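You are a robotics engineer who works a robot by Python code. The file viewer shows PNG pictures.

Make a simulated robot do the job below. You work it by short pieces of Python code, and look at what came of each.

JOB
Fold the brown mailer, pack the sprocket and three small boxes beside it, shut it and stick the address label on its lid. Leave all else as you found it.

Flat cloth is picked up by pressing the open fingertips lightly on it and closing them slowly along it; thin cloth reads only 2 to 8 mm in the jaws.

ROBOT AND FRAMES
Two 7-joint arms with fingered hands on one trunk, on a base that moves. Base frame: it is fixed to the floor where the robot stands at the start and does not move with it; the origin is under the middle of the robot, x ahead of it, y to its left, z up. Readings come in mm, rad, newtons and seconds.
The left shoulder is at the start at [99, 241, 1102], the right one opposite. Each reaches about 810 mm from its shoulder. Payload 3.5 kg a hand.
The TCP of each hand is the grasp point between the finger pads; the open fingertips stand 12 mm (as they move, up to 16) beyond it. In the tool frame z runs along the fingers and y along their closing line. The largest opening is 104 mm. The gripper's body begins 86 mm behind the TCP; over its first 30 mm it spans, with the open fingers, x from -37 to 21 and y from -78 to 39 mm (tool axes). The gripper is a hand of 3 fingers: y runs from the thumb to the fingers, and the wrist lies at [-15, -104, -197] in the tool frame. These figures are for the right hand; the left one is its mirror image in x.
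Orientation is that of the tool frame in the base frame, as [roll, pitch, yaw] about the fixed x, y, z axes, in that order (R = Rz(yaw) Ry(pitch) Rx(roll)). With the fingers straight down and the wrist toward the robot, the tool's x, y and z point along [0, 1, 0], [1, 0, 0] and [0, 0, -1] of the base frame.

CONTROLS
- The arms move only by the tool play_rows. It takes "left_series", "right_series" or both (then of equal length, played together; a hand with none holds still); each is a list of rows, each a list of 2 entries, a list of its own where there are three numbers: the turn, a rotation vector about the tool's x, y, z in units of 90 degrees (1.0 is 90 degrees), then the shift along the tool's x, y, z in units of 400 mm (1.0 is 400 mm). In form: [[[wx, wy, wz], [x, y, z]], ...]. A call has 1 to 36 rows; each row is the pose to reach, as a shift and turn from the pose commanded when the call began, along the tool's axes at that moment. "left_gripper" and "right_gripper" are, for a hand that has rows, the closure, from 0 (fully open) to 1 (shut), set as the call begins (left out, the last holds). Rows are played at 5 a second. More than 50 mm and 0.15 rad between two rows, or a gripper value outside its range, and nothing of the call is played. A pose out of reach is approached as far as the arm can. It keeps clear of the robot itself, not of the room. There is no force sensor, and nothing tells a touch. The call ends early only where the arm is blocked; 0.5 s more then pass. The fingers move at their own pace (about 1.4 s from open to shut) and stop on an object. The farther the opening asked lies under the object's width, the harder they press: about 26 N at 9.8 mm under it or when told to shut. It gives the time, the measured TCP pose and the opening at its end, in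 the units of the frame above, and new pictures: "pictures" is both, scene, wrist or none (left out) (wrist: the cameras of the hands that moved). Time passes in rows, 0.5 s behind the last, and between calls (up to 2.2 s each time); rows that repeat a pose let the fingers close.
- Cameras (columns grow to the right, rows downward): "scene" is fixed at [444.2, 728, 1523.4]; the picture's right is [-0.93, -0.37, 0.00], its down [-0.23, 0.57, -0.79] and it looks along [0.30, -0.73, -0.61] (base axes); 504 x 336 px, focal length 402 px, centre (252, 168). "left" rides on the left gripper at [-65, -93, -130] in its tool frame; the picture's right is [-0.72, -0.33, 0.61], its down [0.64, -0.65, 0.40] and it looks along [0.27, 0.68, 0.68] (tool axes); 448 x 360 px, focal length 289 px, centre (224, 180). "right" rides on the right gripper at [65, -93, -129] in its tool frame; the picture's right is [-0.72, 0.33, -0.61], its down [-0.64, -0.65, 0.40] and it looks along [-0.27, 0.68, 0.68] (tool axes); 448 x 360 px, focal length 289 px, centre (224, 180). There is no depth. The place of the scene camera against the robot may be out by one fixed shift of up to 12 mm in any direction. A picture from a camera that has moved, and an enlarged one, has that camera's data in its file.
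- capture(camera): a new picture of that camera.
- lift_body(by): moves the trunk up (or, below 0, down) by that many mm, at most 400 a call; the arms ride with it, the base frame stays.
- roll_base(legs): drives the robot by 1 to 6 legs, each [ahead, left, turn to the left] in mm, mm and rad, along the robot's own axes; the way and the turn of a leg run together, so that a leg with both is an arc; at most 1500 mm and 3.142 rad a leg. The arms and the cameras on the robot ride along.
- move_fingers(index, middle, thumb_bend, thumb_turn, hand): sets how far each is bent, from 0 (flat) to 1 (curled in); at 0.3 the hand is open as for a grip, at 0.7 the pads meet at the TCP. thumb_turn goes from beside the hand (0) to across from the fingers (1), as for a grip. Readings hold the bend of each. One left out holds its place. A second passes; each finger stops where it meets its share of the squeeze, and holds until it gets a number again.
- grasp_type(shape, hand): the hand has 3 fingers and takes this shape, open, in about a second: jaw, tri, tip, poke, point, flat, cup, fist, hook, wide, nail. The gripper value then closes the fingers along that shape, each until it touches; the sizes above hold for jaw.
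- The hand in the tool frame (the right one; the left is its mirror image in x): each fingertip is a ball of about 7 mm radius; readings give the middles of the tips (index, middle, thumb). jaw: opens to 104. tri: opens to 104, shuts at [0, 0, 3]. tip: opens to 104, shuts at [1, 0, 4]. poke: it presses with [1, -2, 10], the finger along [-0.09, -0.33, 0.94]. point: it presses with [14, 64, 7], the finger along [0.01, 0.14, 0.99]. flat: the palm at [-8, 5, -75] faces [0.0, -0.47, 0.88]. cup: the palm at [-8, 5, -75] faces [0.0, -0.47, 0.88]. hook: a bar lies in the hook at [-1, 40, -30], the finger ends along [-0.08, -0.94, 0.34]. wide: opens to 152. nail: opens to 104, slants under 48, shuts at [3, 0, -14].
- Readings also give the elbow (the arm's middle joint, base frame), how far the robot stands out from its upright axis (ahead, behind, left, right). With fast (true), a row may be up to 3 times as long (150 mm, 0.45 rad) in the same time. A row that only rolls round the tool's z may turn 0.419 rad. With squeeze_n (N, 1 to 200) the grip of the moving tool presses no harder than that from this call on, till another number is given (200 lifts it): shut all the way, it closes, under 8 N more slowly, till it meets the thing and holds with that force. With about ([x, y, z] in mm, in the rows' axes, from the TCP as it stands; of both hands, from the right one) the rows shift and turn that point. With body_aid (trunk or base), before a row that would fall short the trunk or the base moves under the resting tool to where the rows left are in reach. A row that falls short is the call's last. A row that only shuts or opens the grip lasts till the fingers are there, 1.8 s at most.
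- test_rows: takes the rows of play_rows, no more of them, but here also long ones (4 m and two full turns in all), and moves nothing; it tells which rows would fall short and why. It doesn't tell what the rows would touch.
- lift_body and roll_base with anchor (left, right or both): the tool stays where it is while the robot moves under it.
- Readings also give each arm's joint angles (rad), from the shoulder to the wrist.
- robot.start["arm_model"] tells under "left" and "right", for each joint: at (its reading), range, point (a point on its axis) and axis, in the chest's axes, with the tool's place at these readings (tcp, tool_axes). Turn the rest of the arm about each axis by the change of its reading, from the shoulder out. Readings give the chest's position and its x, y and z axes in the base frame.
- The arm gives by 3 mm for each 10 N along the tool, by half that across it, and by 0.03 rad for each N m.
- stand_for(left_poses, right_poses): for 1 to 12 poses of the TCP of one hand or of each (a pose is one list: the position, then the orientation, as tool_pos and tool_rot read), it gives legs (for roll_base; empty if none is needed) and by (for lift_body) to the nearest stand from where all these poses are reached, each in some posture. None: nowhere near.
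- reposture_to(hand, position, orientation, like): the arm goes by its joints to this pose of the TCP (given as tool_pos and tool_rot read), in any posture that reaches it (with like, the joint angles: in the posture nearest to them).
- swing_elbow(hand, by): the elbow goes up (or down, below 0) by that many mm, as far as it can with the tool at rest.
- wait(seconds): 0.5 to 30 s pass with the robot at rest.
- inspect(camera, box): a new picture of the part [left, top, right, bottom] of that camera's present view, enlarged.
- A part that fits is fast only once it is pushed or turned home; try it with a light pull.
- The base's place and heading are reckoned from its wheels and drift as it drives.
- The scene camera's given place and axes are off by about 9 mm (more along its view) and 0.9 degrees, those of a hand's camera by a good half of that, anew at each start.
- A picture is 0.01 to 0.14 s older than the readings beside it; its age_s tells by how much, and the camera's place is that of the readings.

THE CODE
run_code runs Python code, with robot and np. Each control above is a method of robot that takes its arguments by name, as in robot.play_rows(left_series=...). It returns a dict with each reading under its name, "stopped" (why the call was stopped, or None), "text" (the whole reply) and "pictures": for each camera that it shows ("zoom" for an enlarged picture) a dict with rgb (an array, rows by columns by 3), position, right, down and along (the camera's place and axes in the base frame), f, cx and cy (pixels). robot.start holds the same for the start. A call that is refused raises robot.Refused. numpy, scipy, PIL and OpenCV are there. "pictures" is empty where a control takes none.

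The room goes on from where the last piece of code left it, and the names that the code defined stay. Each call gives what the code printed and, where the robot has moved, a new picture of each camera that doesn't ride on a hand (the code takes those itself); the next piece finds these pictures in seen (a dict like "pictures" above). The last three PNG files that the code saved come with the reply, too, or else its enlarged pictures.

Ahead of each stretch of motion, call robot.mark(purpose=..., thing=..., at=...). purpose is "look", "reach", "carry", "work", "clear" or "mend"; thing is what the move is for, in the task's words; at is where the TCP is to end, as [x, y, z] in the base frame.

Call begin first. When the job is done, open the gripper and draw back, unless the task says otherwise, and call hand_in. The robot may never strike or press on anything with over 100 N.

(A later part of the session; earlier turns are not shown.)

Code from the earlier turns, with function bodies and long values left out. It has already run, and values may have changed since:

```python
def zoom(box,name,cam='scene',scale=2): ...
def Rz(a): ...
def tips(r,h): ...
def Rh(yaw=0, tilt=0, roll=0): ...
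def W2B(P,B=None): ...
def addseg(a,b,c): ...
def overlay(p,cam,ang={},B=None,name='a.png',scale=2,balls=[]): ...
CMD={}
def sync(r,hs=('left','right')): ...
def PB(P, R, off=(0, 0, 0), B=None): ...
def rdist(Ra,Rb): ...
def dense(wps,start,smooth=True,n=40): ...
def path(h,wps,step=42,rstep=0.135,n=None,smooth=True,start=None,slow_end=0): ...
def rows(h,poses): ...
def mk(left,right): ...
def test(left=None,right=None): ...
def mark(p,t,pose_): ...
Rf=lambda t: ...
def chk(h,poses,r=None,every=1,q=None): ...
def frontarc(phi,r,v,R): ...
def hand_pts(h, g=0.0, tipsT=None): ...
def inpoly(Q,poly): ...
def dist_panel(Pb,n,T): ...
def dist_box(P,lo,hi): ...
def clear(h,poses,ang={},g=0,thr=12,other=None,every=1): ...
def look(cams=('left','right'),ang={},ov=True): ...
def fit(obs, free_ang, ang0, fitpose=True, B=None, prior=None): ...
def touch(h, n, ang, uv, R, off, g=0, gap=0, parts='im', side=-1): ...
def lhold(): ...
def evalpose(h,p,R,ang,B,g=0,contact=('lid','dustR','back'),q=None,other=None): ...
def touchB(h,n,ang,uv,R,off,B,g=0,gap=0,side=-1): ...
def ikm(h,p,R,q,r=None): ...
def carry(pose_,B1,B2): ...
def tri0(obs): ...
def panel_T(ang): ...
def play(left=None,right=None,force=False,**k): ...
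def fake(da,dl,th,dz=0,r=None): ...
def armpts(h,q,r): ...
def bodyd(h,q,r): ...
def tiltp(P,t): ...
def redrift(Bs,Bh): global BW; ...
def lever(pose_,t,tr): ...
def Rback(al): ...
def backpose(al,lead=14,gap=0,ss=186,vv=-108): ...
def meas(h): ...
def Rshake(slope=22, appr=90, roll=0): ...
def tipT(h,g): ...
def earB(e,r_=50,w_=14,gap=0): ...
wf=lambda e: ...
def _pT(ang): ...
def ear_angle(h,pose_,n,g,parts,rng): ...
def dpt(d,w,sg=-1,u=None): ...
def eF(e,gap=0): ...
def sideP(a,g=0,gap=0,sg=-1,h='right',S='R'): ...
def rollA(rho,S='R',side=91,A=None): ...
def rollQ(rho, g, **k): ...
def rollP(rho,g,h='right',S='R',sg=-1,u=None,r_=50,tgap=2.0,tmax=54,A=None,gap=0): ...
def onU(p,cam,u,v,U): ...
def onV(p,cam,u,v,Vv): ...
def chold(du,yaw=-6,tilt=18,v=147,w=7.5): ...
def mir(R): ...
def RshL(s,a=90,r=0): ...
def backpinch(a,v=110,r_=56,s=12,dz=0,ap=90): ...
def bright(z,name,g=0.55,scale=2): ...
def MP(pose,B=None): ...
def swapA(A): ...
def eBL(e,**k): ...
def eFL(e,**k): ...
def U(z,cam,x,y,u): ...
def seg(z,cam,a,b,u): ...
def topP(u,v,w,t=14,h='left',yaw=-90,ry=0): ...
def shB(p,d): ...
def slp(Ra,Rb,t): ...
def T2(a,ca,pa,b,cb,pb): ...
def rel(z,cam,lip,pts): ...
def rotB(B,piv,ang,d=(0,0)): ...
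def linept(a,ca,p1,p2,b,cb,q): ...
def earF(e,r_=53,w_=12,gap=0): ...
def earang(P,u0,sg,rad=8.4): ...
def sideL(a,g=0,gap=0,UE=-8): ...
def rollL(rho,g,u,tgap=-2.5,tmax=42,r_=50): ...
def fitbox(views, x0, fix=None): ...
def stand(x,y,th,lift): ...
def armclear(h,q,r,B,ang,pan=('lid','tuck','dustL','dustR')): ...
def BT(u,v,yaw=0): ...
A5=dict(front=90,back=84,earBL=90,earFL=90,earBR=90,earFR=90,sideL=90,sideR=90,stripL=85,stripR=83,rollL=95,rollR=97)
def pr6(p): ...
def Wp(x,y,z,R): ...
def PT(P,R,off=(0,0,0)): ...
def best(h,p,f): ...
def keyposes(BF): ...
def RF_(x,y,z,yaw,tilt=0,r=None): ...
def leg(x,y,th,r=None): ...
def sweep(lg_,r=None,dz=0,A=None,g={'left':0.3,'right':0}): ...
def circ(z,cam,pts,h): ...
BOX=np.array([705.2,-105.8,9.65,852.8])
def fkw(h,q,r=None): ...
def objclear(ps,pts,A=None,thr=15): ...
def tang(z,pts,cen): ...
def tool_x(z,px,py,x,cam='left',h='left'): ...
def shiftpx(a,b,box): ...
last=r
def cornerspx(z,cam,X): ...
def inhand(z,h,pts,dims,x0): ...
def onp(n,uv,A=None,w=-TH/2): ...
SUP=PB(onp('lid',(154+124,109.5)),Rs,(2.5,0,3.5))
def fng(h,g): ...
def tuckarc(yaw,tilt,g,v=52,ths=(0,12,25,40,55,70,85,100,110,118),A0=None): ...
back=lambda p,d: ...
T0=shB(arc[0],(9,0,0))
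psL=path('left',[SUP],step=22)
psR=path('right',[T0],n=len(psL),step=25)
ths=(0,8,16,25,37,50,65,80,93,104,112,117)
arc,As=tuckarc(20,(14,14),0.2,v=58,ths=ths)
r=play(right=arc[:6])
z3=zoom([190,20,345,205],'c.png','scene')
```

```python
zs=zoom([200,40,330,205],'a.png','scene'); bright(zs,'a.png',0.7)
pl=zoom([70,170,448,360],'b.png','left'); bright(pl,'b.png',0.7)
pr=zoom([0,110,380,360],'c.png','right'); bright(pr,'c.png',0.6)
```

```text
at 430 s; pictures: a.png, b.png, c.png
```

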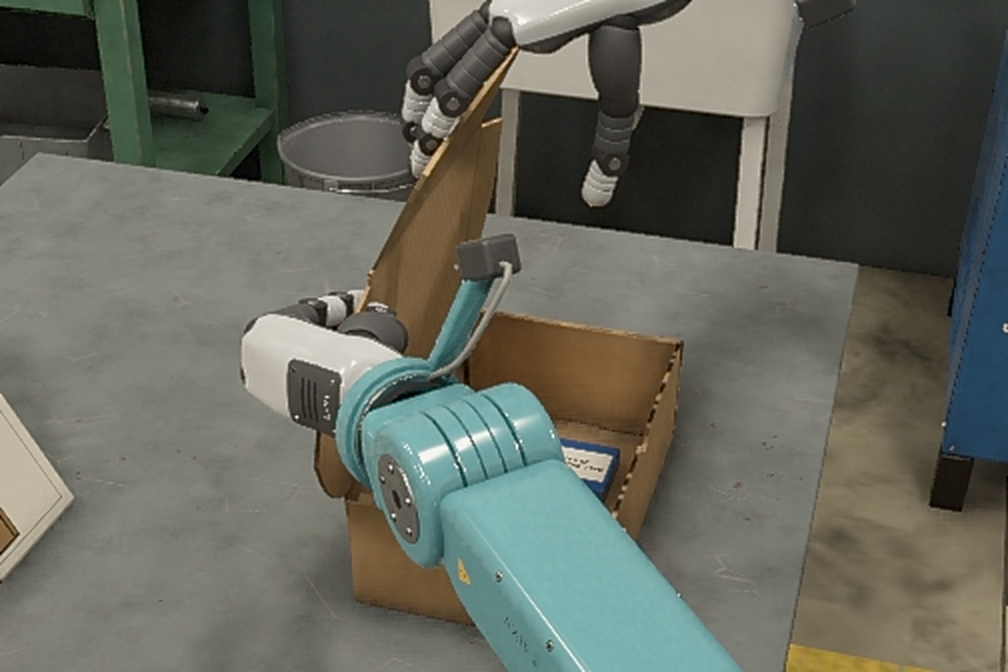

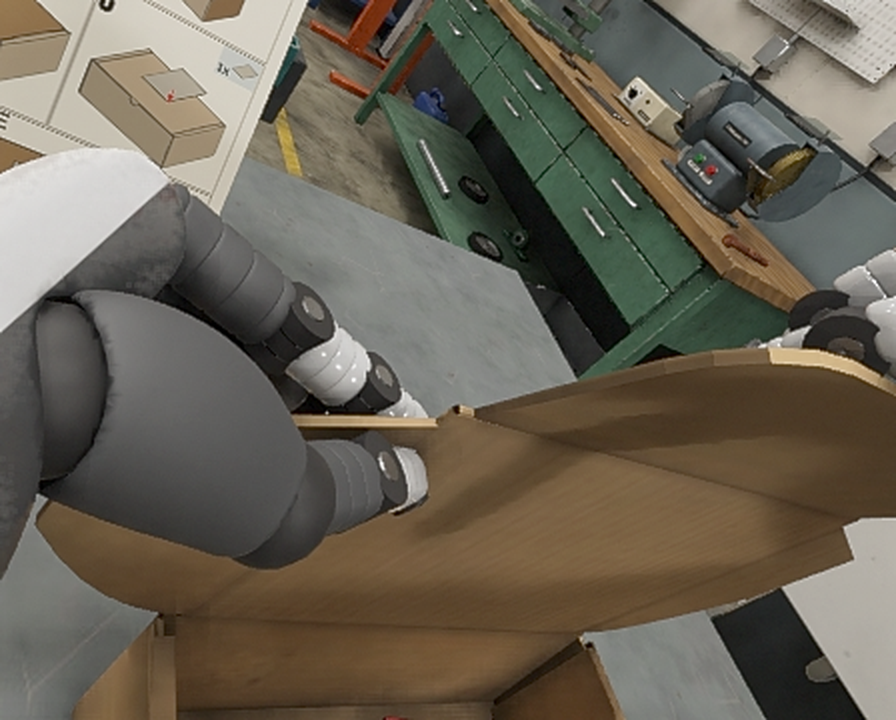

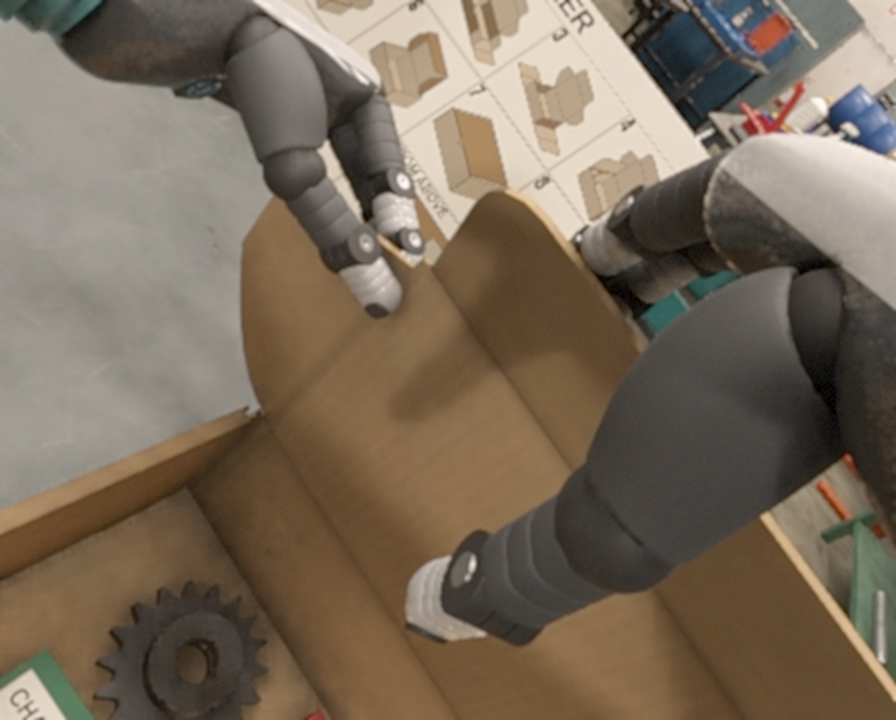

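```python
obs=[(zs,'scene',354,600,'base',(77.5,121,-2.7)),(zs,'scene',470,623,'base',[(77.5,121,-2.7),(-77.5,121,-2.7)]),(zs,'scene',345,501,'sideL',(77.5,197,-2.7)),(zs,'scene',683,340,'sideR',(-77.5,-197,-2.7)),
(zs,'scene',671,437,'base',(-77.5,-121,-2.7)),(zs,'scene',502,119,'dustR',(271,-175)),(zs,'scene',371,272,'lid',(301.5,106,-1.3)),(zs,'scene',519,48,'tuck',(373,-80)),
(pl,'left',457,410,'lid',(301.5,106)),(pl,'left',853,557,'dustR',(271,-175)),(pl,'left',36,520,'dustL',(218.5,175)),(pl,'left',177,616,'back',(154,106)),(pl,'left',580,634,'back',(154,-106)),(pl,'left',494,702,'base',(75,-110)),
(pl,'left',770,360,'tuck',(370,90)),(pl,'left',803,360,'tuck',(373,80)),
(pr,'right',243,243,'dustL',(218.5,175)),(pr,'right',190,487,'base',(75,110)),(pr,'right',432,267,'lid',(301.5,101)),(pr,'right',760,515,'tuck',[(373,80),(373,-80)]),(pr,'right',570,248,'tuck',[(373,80),(373,-80)])]
B6,A6=fit(obs,['back','lid','tuck','dustL'],dict(A5,tuck=25,lid=10)); print(W2B([B6[0],B6[1],B6[3]]),B6[2]-BOX[2])
overlay(zs,'scene',A6,B6,'a.png'); overlay(pl,'left',A6,B6,'b.png'); overlay(pr,'right',A6,B6,'c.png')
```

```text
B [717.5  -96.49   4.11 852.8 ] in table frame [61.15 81.95  0.  ] -1.3653232824068748 {'back': 87.7, 'lid': 7.5, 'tuck': 20.4, 'dustL': 0.3} res [-1.94  1.58 -2.96  1.06 -0.42  0.66 -0.61  2.02 -1.9   2.19  0.09 -2.76  1.01 -0.04 -3.45 -1.77 -0.42 -3.76  0.41  0.04  0.42  2.27  0.3  -6.03 -0.35 -7.17
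 -3.27  1.47 -0.26  2.8   1.29  0.43 -0.21 -0.12 -0.66  1.03  1.55  0.81 -0.51]
[13.68  7.12  0.  ] -5.5408585931766225
at 430 s; pictures: a.png, b.png, c.png
```

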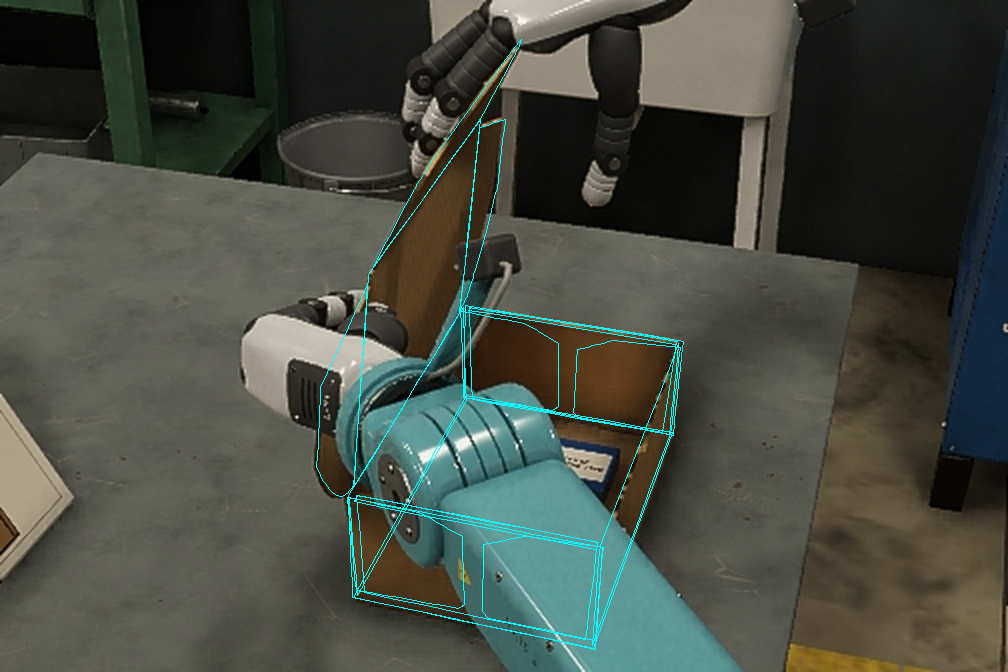

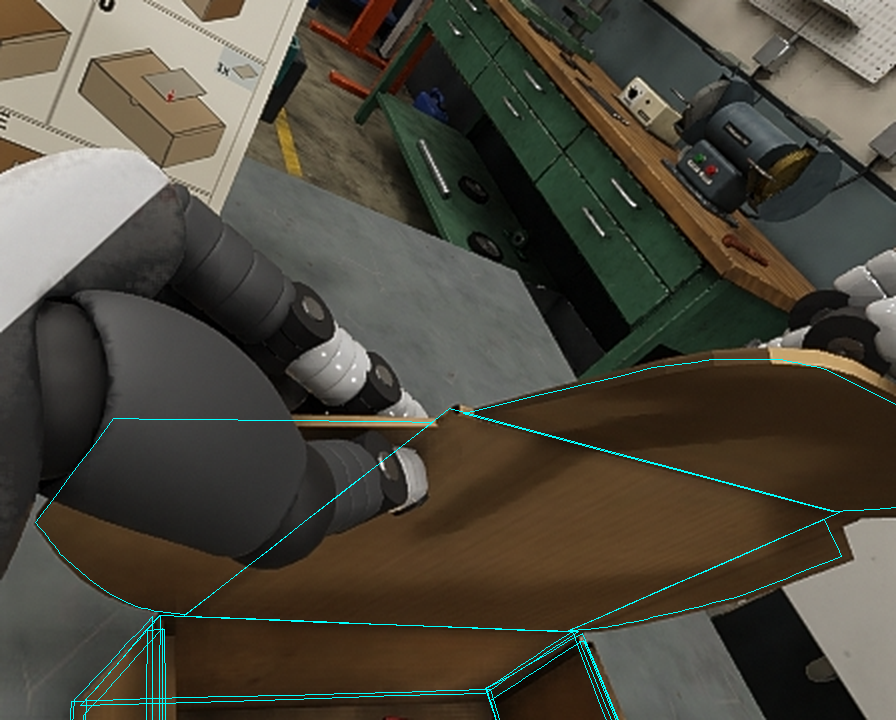

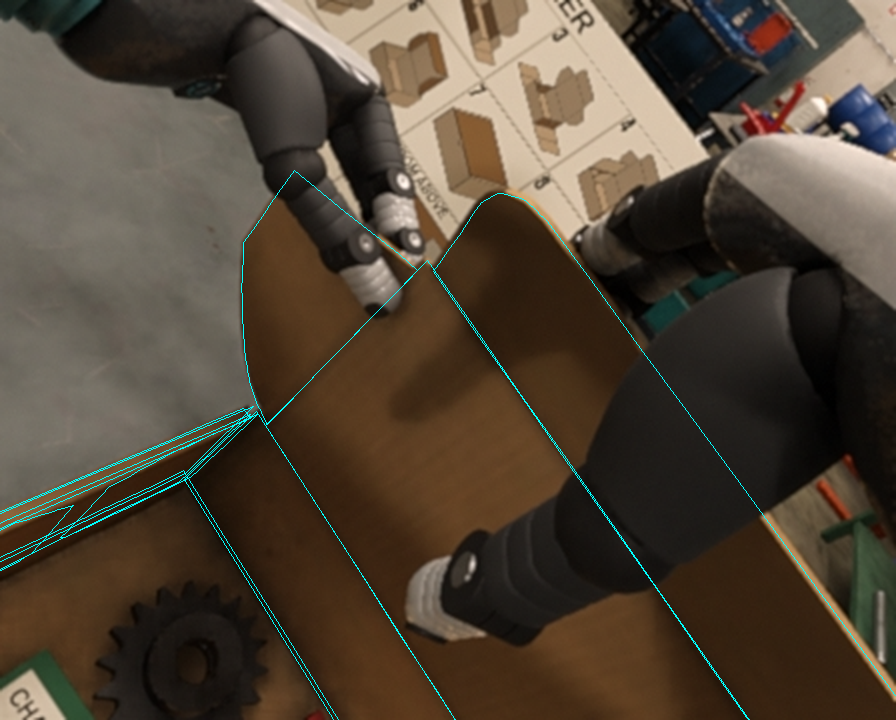

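```python
BOX=B6.copy(); T=panel_T(A6)
tp=W2B(tips(last,'right')); print(((tp-T['tuck'][1])@T['tuck'][0])-[301.5,0,0]); tp=W2B(tips(last,'left')); print(((tp-T['lid'][1])@T['lid'][0])-[154,0,0])
Rr_=Rz(-BOX[2])@CMD['right'][1]
def tuckarc2(R,g,v,ths,ds,A0):
    out=[];As=[]
    for th,d in zip(ths,ds):
        A=dict(A0,tuck=th); out.append(touch('right','tuck',A,(301.5+d,v),R,fng('right',g),g=g)); As.append(A)
    return out,As
arc,As=tuckarc2(Rr_,0.2,62,(20,30,42,55,70),(57,54,51,49,48),A6)
for p_ in arc: print(np.round(W2B(p_[0]),1))
print(W2B(CMD['right'][0]),W2B(meas('right')[0]))
```

```text
[[54.67 63.42 -6.11]
 [50.89 47.2  -8.32]
 [68.06 16.54 84.29]]
[[130.62 105.73  -5.86]
 [113.09 109.59  -6.71]
 [125.55 106.73   5.3 ]]
[  8.3  43.7 271.3]
[  0.2  43.7 265.4]
[ -8.   43.7 257.3]
[-15.4  43.7 247.8]
[-22.   43.7 235.8]
[ -0.24  37.08 260.31] [  2.23  36.62 263.6 ]
at 430 s; pictures: none, as the robot has not moved
```

```python
arc,As=tuckarc2(Rr_,0.2,56,(44,56,68,78),(50,49,48,48),A6)
r=play(right=arc); print(W2B(meas('left')[0]),r['left_fingertips'])
def look3(A,B=None,sb=[200,40,330,205]):
    global zs,pl,pr
    zs=zoom(sb,'a.png','scene'); overlay(zs,'scene',A,B,'a.png')
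    pl=robot.capture(camera='left')['pictures']['left']; overlay(pl,'left',A,B,'b.png')
    pr=robot.capture(camera='right')['pictures']['right']; overlay(pr,'right',A,B,'c.png')
look3(As[-1])
```

```text
right n 4 tcpB [-22.7   37.11 230.8 ] errB [ 1.82 -0.59  1.87] rot err 0.010 open 83.9 tipsB [[16.8, 62.6, 237.8], [25.6, 47.8, 239.1], [-65.3, 16.9, 214.5]] q [1.241, 0.585, -1.215, 2.203, 0.579, -1.4, 1.033]
[ 70.71 110.61 201.4 ] [[-5.9, -0.8, 3.0], [11.8, 5.2, 4.7], [1.3, -10.2, 3.3]]
at 431 s; pictures: scene, a.png, b.png, c.png
```

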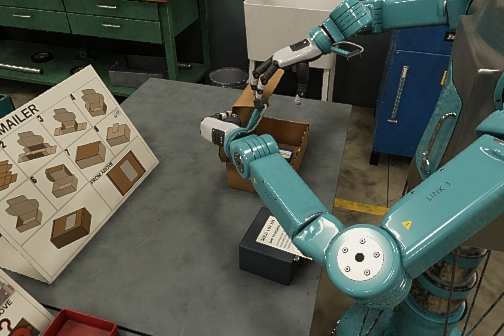

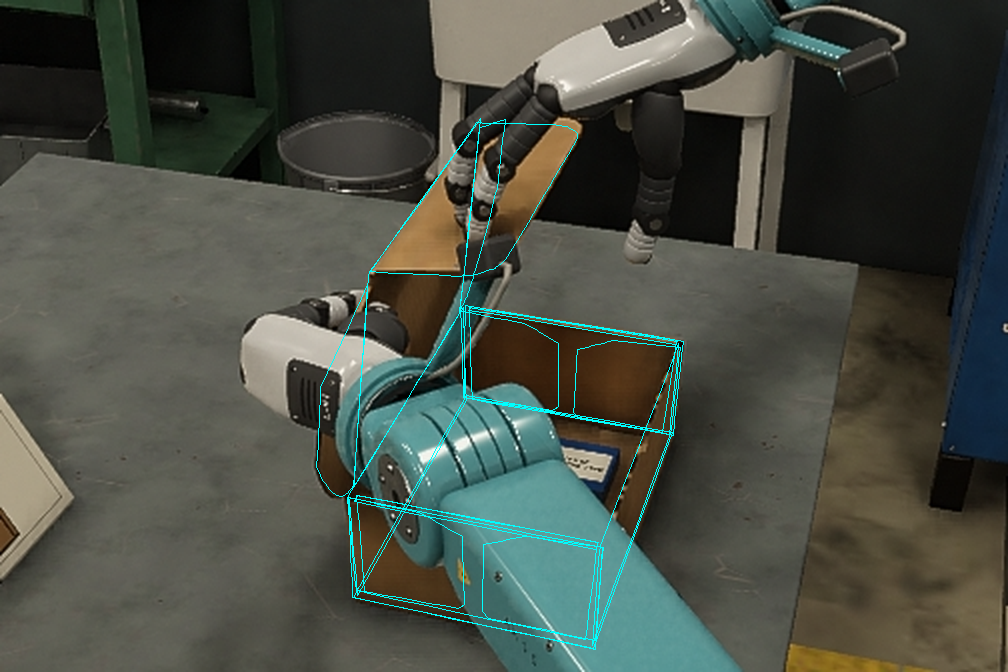

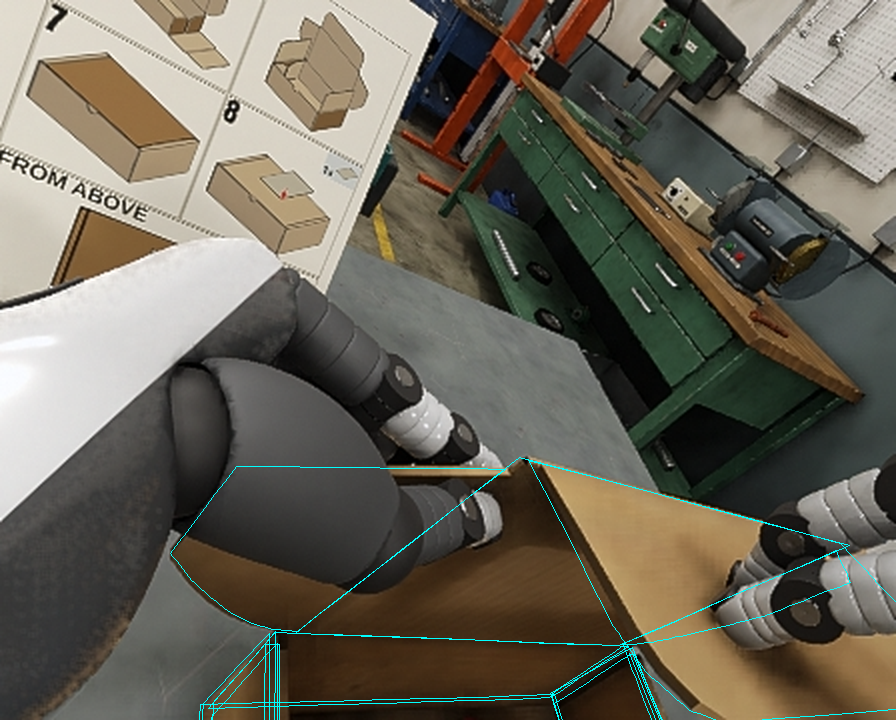

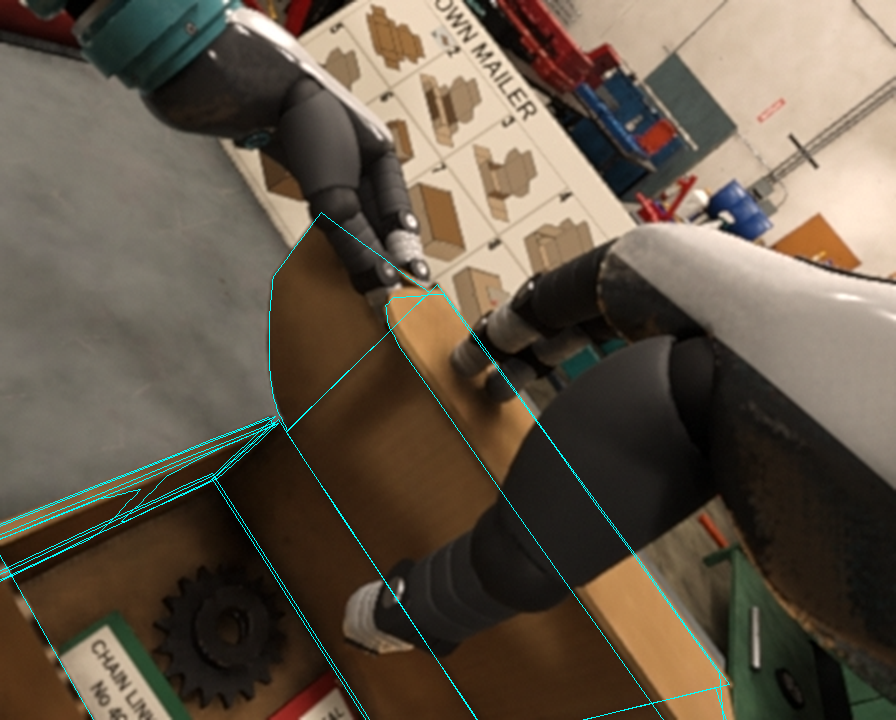

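```python
arc,As=tuckarc2(Rr_,0.2,56,(90,102,112,120,123),(48,48,48,48,48),A6)
clear('right',arc,As,g=0.2,thr=20,other=([meas('left')],1.0))
mark('work','mailer tuck flap',arc[-1])
r=play(right=arc); print(W2B(meas('left')[0]),r['left_fingertips'],r['clock'])
look3(As[-1])
```

```text
r 0 ['tuck/m -0']
r 1 ['tuck/m -0']
r 2 ['tuck/m -0']
r 3 ['tuck/m -0']
r 4 ['tuck/m -0']
right n 5 tcpB [-21.55  37.73 197.  ] errB [0.52 0.03 3.63] rot err 0.012 open 83.5 tipsB [[19.0, 63.2, 203.8], [24.7, 49.3, 205.2], [-64.0, 17.4, 180.7]] q [1.175, 0.6, -1.272, 2.178, 0.483, -1.325, 1.042]
[ 71.57 109.94 200.8 ] [[-6.0, 0.8, 3.8], [5.8, 4.7, 3.5], [0.4, -8.8, 3.6]] 432.4
at 432 s; pictures: scene, a.png, b.png, c.png
```

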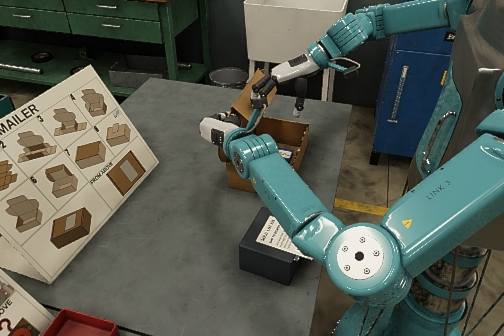

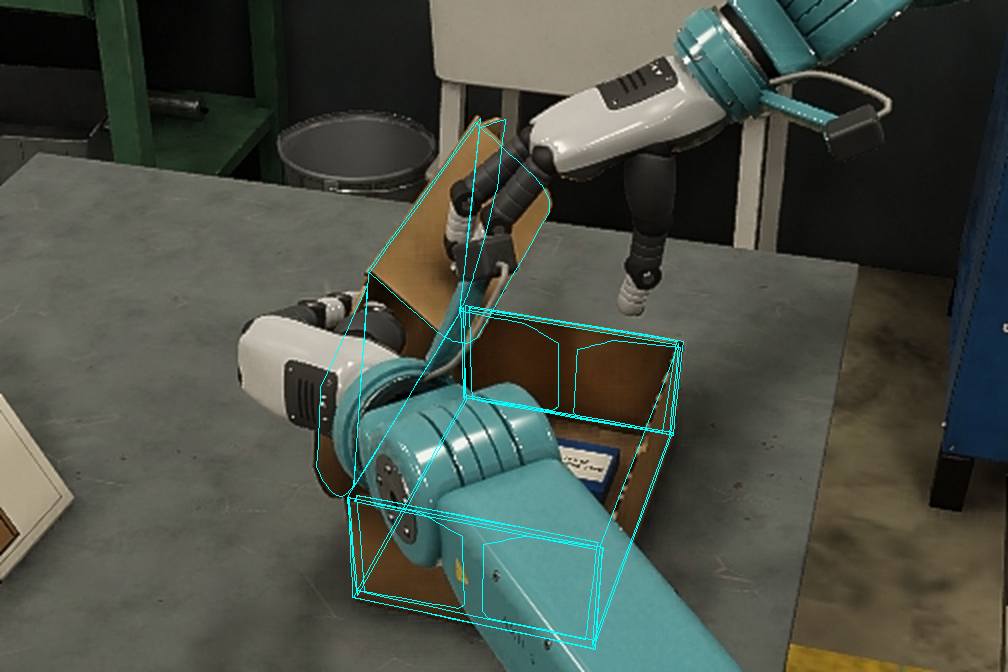

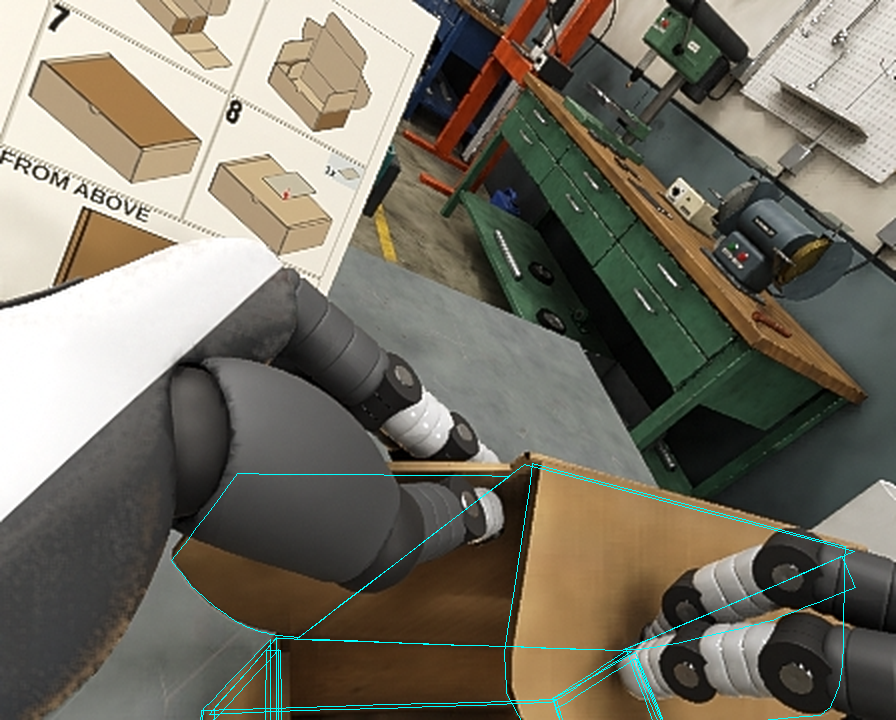

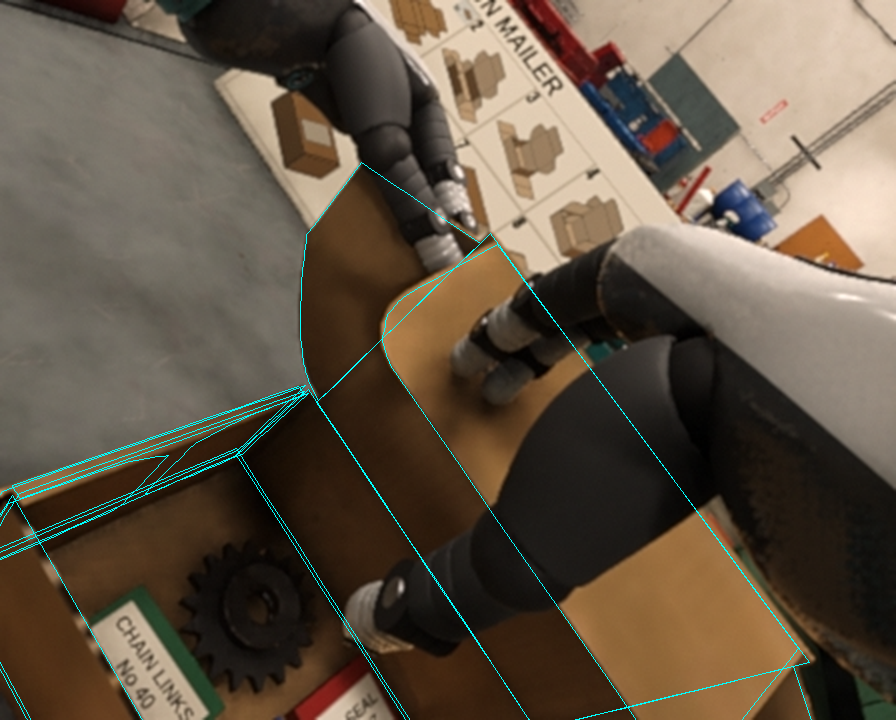

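```python
A7=dict(A5,back=86,lid=1,tuck=88)
def flaparc(h,A0,s,ap,rl,g,ths,ds,r_=64):
    out=[];As=[]; n='dustL' if h=='left' else 'dustR'; sg=1 if h=='left' else -1
    for i,(th,d) in enumerate(zip(ths,ds)):
        A=dict(A0); A[n]=th; a_=np.interp(th,[0,130],ap); s_=np.interp(th,[0,130],s)
        R=RshL(s_,a_,rl) if h=='left' else Rshake(s_,a_,rl)
        out.append(touch(h,n,A,(154+r_,sg*(106+d)),R,fng(h,g),g=g)); As.append(A)
    return out,As
FTH=(0,12,25,40,55,70,85,100,112,123,132); FD=(55,55,54,52,50,47,45,44,44,44,44)
for yw,tl,v in ((5,15,30),(8,20,30),(8,10,30)):
    H=PB((-76.5,v,58),Rh(yw,tl),(-2,0,3)); print(yw,tl,best('right',H,last)); clear('right',[H],A7,g=1,thr=12)
H=PB((-76.5,28,58),Rh(6,15),(-2,0,3))
for s,ap,rl in (((24,24),(100,100),12),((24,24),(90,90),0),((24,24),(90,80),0)):
    fa,FA=flaparc('left',A7,s,ap,rl,0.3,FTH,FD); print(s,ap,rl); m,bd,q=best('left',fa[0],last)
    for p_,A in list(zip(fa,FA))[::2]:
        q,m=ikm('left',*p_,q,last); T=panel_T(A); tp=(W2B(p_[0]+np.array(tipT('left',0.3))@p_[1].T)-T['dustL'][1])@T['dustL'][0]-[154,106,0]
        print('  ',A['dustL'],np.round(W2B(p_[0])),np.round(tp[:2]).tolist(),round(m,2))
    clear('left',fa,FA,g=0.3,thr=22,other=([H],1.0),every=2)
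```

```text
5 15 (np.float64(0.3954799150546884), np.float64(271.060825543679), array([ 1.01,  0.47, -1.67,  2.12, -0.03, -1.58,  1.6 ]))
r 0 ['front/i -2']
8 20 (np.float64(0.3788001117737454), np.float64(262.33772686455393), array([ 0.88,  0.51, -1.6 ,  2.13, -0.21, -1.51,  1.51]))
r 0 ['front/i -3']
8 10 (np.float64(0.3997400503834756), np.float64(288.52937993452537), array([ 1.18,  0.48, -1.78,  2.11,  0.17, -1.49,  1.67]))
r 0 ['front/i -2']
(24, 24) (100, 100) 12
   0 [ 53. 167. 151.] [[72.0, 51.0, -11.0], [56.0, 59.0, -10.0]] 1.01
   25 [ 29. 165. 153.] [[72.0, 50.0, -10.0], [56.0, 58.0, -11.0]] 0.89
   55 [  9. 149. 154.] [[72.0, 47.0, -10.0], [56.0, 53.0, -15.0]] 0.79
   85 [  0. 128. 154.] [[72.0, 44.0, -10.0], [56.0, 46.0, -17.0]] 0.74
   112 [ -1. 106. 154.] [[72.0, 45.0, -10.0], [56.0, 43.0, -17.0]] 0.74
   132 [  4.  91. 154.] [[72.0, 46.0, -9.0], [56.0, 42.0, -16.0]] 0.77
l 0 ['dustL/m -0']
l 2 ['dustL/i -0']
l 4 ['dustL/i -0']
l 6 ['dustL/i -0']
l 8 ['dustL/i -0']
l 10 ['lid/m 21', 'dustL/i -0']
(24, 24) (90, 90) 0
   0 [ 51. 163. 143.] [[72.0, 52.0, -10.0], [56.0, 58.0, -11.0]] 0.91
   25 [ 28. 161. 144.] [[72.0, 51.0, -10.0], [56.0, 57.0, -13.0]] 0.8
   55 [  8. 146. 145.] [[72.0, 48.0, -10.0], [56.0, 52.0, -16.0]] 0.71
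   85 [ -2. 124. 146.] [[72.0, 45.0, -10.0], [56.0, 45.0, -17.0]] 0.67
   112 [ -3. 102. 146.] [[72.0, 46.0, -10.0], [56.0, 42.0, -16.0]] 0.67
   132 [  3.  87. 146.] [[72.0, 47.0, -10.0], [56.0, 41.0, -14.0]] 0.7
l 0 ['dustL/i -0']
l 2 ['dustL/i -0']
l 4 ['dustL/i -0']
l 6 ['dustL/i -0']
l 8 ['dustL/i -0']
l 10 ['dustL/i -0']
(24, 24) (90, 80) 0
   0 [ 51. 163. 143.] [[72.0, 52.0, -10.0], [56.0, 58.0, -11.0]] 0.91
   25 [ 28. 160. 144.] [[72.0, 51.0, -10.0], [56.0, 57.0, -13.0]] 0.77
   55 [  8. 143. 145.] [[72.0, 48.0, -9.0], [56.0, 52.0, -15.0]] 0.65
   85 [ -2. 119. 146.] [[72.0, 45.0, -9.0], [56.0, 45.0, -16.0]] 0.59
   112 [ -3.  96. 146.] [[72.0, 45.0, -9.0], [56.0, 43.0, -16.0]] 0.58
   132 [  3.  79. 146.] [[72.0, 46.0, -10.0], [56.0, 42.0, -15.0]] 0.6
l 0 ['dustL/i -0']
l 2 ['dustL/i -0']
l 4 ['dustL/i -0']
l 6 ['dustL/i -0']
l 8 ['dustL/i -0']
l 10 ['dustL/i -0', 'hand/t 22']
at 432 s; pictures: none, as the robot has not moved
```

```python
r=robot.wait(seconds=1.5); last=r
H=PB((-76.5,30,58),Rh(6,12),(-2,0,3))
mark('reach','mailer front wall',H)
wr=[PB((-30,37,215),Rr_),PB((-42,35,232),Rr_),PB((-78,33,215),Rh(18,13)),PB((-80,32,115),Rh(7,12)),H]
ps=path('right',wr,step=38,slow_end=40); ps=[PB((-25,37.5,205),Rr_)]+path('right',wr,step=38,slow_end=40,start=PB((-25,37.5,205),Rr_))
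clear('right',ps[2:],dict(A6,tuck=88),g=0.35,thr=14,other=([meas('left')],1.0)); test(right=ps)
r=play(right=ps,rg=0.42)
look3(dict(A6,tuck=88))
```

```text
TEST 0 9 every row is in reach
right fingertips at the last pose, as now bent (base frame): [[685.0, -56.0, 919.0], [689.0, -73.0, 920.0], [591.0, -79.0, 900.0]]
right n 9 tcpB [-77.7   32.04  61.8 ] errB [-0.37  0.12  0.87] rot err 0.003 open 58.4 tipsB [[-41.5, 41.7, 65.2], [-39.4, 24.8, 64.8], [-115.5, 27.8, 52.3]] q [0.932, 0.483, -1.543, 2.122, 0.016, -1.564, 1.478]
at 436 s; pictures: scene, a.png, b.png, c.png
```

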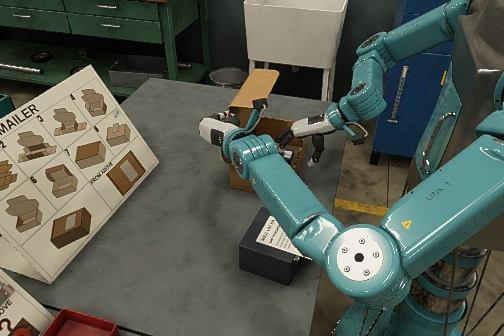

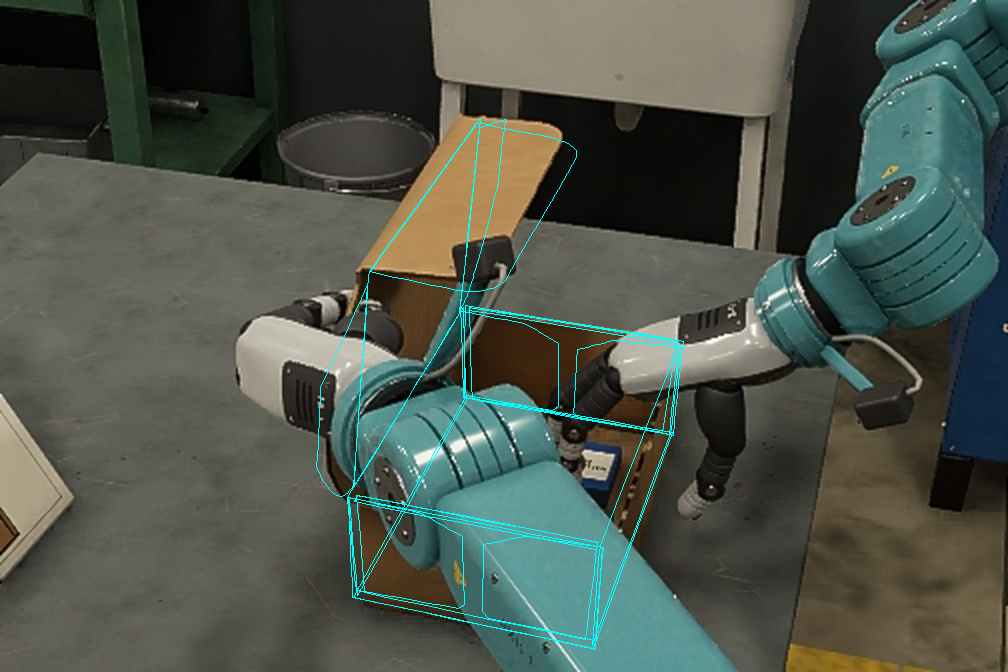

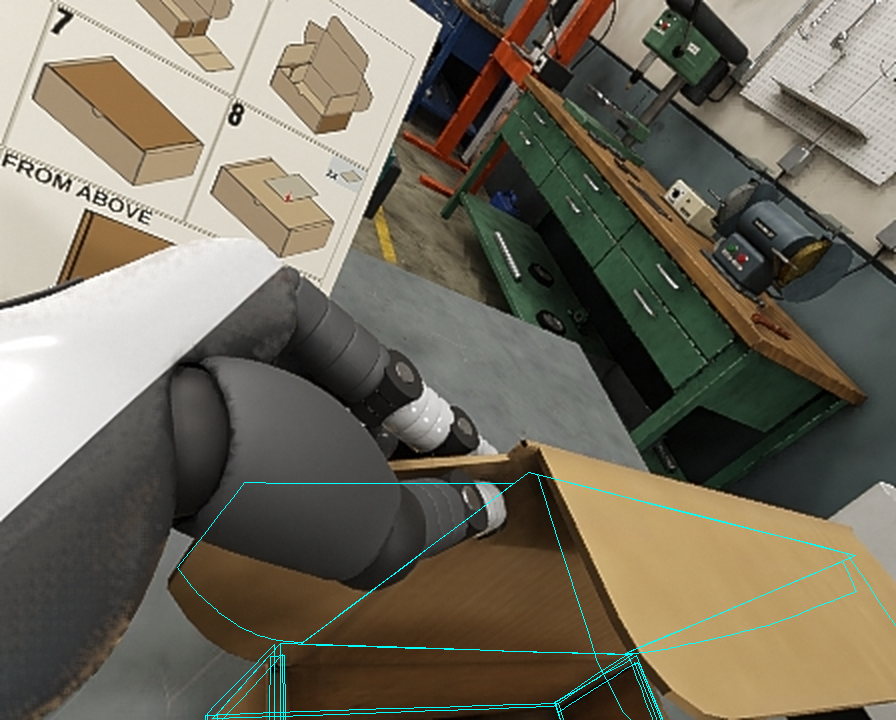

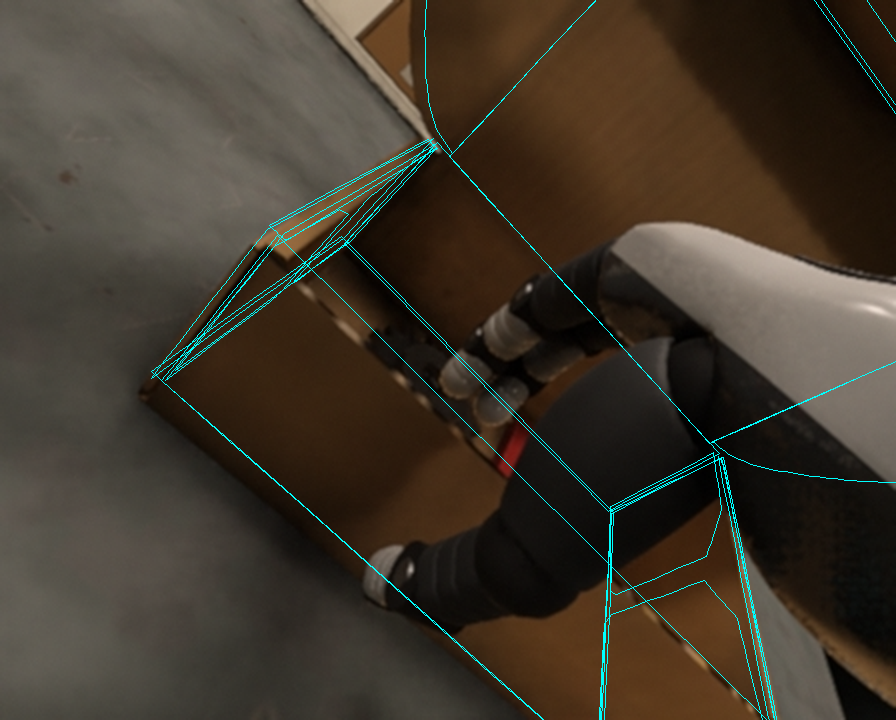

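```python
zs=zoom([200,50,330,205],'a.png','scene'); bright(zs,'a.png',0.7)
pl=zoom([70,170,448,360],'b.png','left'); bright(pl,'b.png',0.7)
pr=zoom([50,0,330,260],'c.png','right'); bright(pr,'c.png',0.55)
```

```text
at 436 s; pictures: a.png, b.png, c.png
```

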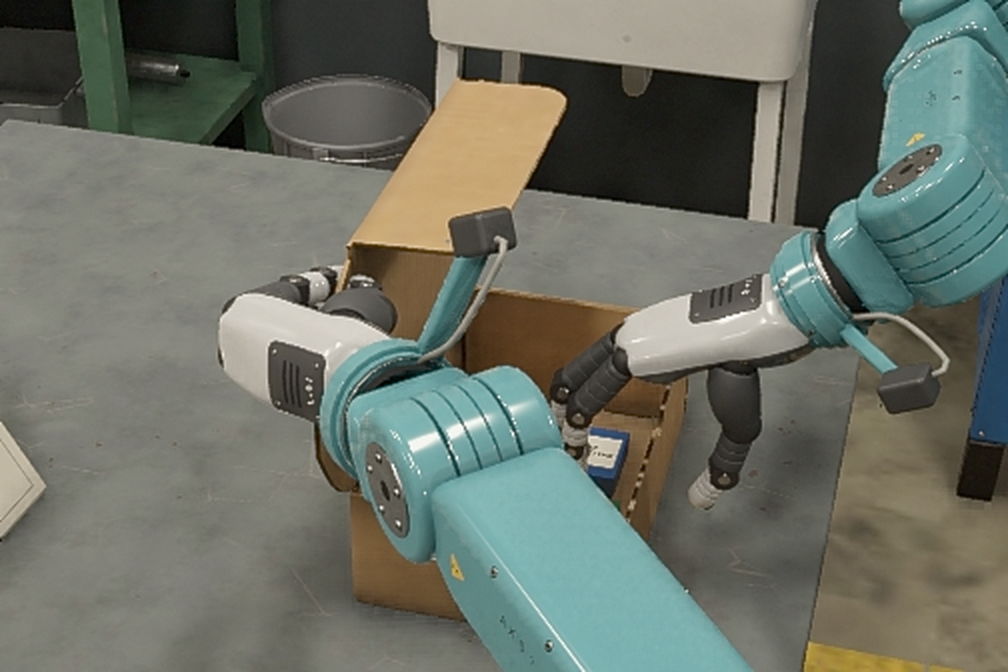

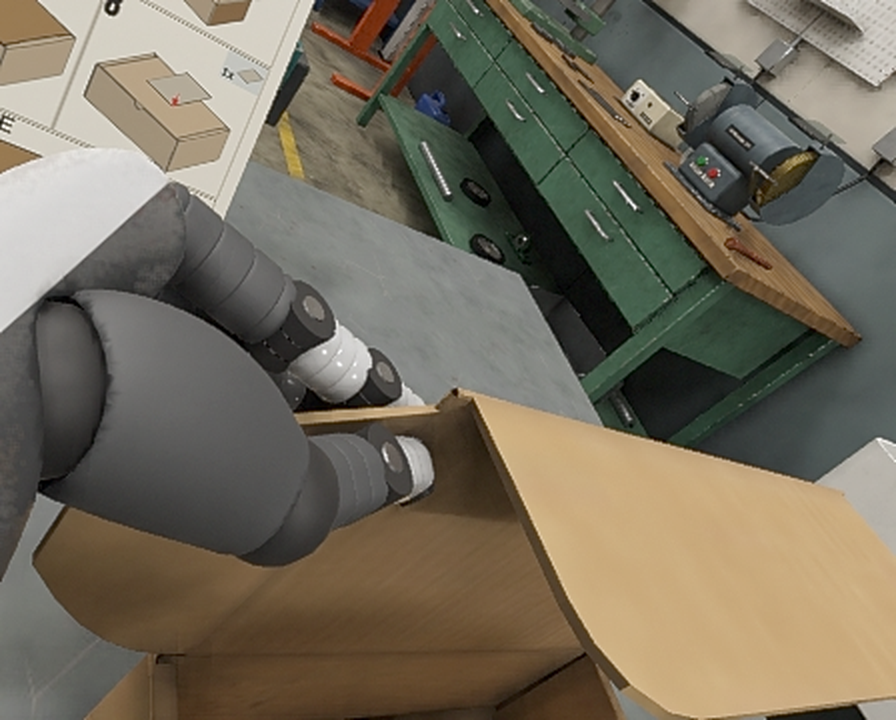

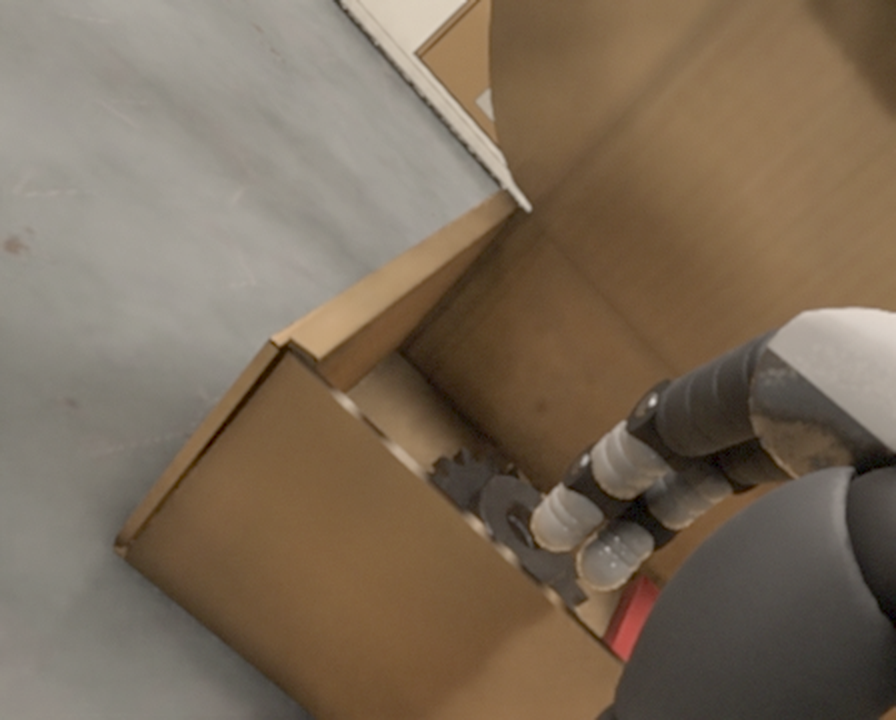

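```python
obs=[(zs,'scene',356,599,'base',(77.5,121,-2.7)),(zs,'scene',462,621,'base',[(77.5,121,-2.7),(-77.5,121,-2.7)]),(zs,'scene',349,492,'sideL',(77.5,197,-2.7)),
(zs,'scene',347,245,'lid',(301.5,106,-1.3)),(zs,'scene',457,80,'lid',(301.5,-106,-2.7)),(zs,'scene',566,103,'tuck',(373,-80,-2.7)),(zs,'scene',520,195,'tuck',[(373,80,-1.3),(373,-80,-1.3)]),
(pl,'left',458,392,'lid',(301.5,106,-1.3)),(pl,'left',33,562,'dustL',(218.5,175)),(pl,'left',178,656,'back',(154,106)),(pl,'left',400,653,'back',[(154,106),(154,-106)]),(pl,'left',150,654,'sideL',(77.5,197,-2.7)),
(pl,'left',668,718,'tuck',(373,80,-2.7)),(pl,'left',627,688,'tuck',(370,90,-2.7)),(pl,'left',842,491,'lid',(301.5,-106,-2.7)),(pl,'left',890,697,'tuck',[(373,80,-2.7),(373,-80,-2.7)]),
(pr,'right',115,549,'base',(-77.5,121,-2.7)),(pr,'right',271,341,'sideL',(-77.5,197,-2.7)),(pr,'right',398,351,'base',(75,110)),(pr,'right',310,718,'base',[(-78,100,-2),(-78,-100,-2)]),(pr,'right',505,190,'sideL',(77.5,197,-2.7))]
B7,A7=fit(obs,['back','lid','tuck','dustL'],dict(A6,tuck=85,lid=3)); print(W2B([B7[0],B7[1],B7[3]]),B7[2]-BOX[2])
print(W2B(tips(last,'left'),B7),W2B(tips(last,'right'),B7),onp('lid',(278,106),A7))
```

```text
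B [712.27 -98.61   5.66 852.8 ] in table frame [55.75 80.34  0.  ] 0.18248581723093782 {'back': 88.0, 'lid': 1.6, 'tuck': 90.1, 'dustL': 1.5} res [-0.71  1.34 -0.59  1.15  0.18 -0.37  0.35 -0.24 -0.84 -0.5   3.05  0.25 -1.37  2.12  1.68 -0.09  3.97  0.39  0.48  0.37  0.85  0.93  0.05  0.97  2.28 -4.78
  1.42  0.94 -1.82 -0.7   0.23 -0.82  1.11 -0.15  0.18  1.55 -0.5 ]
[-5.36 -1.74  0.  ] 1.5478090996378127
[[ 82.92 107.18 206.77]
 [ 84.18 112.87 187.85]
 [ 72.93 109.19 202.59]] [[ -34.98   44.41   65.22]
 [ -33.35   27.49   64.82]
 [-109.33   32.51   52.31]] [ 80.07 106.   200.1 ]
at 436 s; pictures: none, as the robot has not moved
```

```python
BOX=B7.copy(); A7.update(dustL=0,tuck=89)
H=PB((-76.3,30,58),Rh(5,12),(-2,-1,3))
mark('reach','mailer front wall',H)
r=play(right=[H],rg=1.0,squeeze_n=200)
H2=shB(H,(0,0,-4)); r=play(right=[H2]); print(r['right_fingertips'])
A7.update(lid=0.3,back=87.5)
fa,FA=flaparc('left',A7,(17,20),(94,94),5,0.3,FTH,FD)
F0=shB(fa[0],(10,0,0))
mark('reach','mailer left dust flap',F0)
cur=CMD['left']; ps=[cur,cur,cur]+path('left',[(cur[0]+Rz(BOX[2])@[-8,12,-8],cur[1]),F0],step=22)
clear('left',ps[3:],A7,g=0.3,thr=9)
r=play(left=ps,lg=0.3); print(W2B(meas('right')[0]))
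look3(A7)
```

```text
right n 1 tcpB [-74.02  31.56  59.9 ] errB [ 2.1  -0.46 -1.24] rot err 0.003 open 44.1 tipsB [[-46.4, 39.6, 62.1], [-45.0, 23.0, 62.0], [-103.0, 28.5, 51.1]] q [0.927, 0.501, -1.546, 2.14, 0.009, -1.559, 1.477]
right n 1 tcpB [-75.26  32.28  57.1 ] errB [ 0.86  0.26 -0.04] rot err 0.003 open 6.6 tipsB [[-64.7, 39.3, 55.2], [-62.9, 21.6, 54.9], [-86.3, 31.2, 51.1]] q [0.918, 0.501, -1.552, 2.133, -0.002, -1.552, 1.48]
[[6.1, 10.5, 4.1], [-11.7, 10.7, 4.5], [-0.1, -12.1, 3.6]]
left n 7 tcpB [ 59.01 166.3  145.7 ] errB [ 0.66  0.66 -1.04] rot err 0.008 open 73.2 tipsB [[103.1, 159.6, 146.4], [101.3, 164.2, 131.3], [15.3, 165.8, 148.0]] q [0.744, 0.747, -0.969, 1.559, 1.934, -0.346, 0.421]
[-76.16  31.27  56.1 ]
at 442 s; pictures: scene, a.png, b.png, c.png
```

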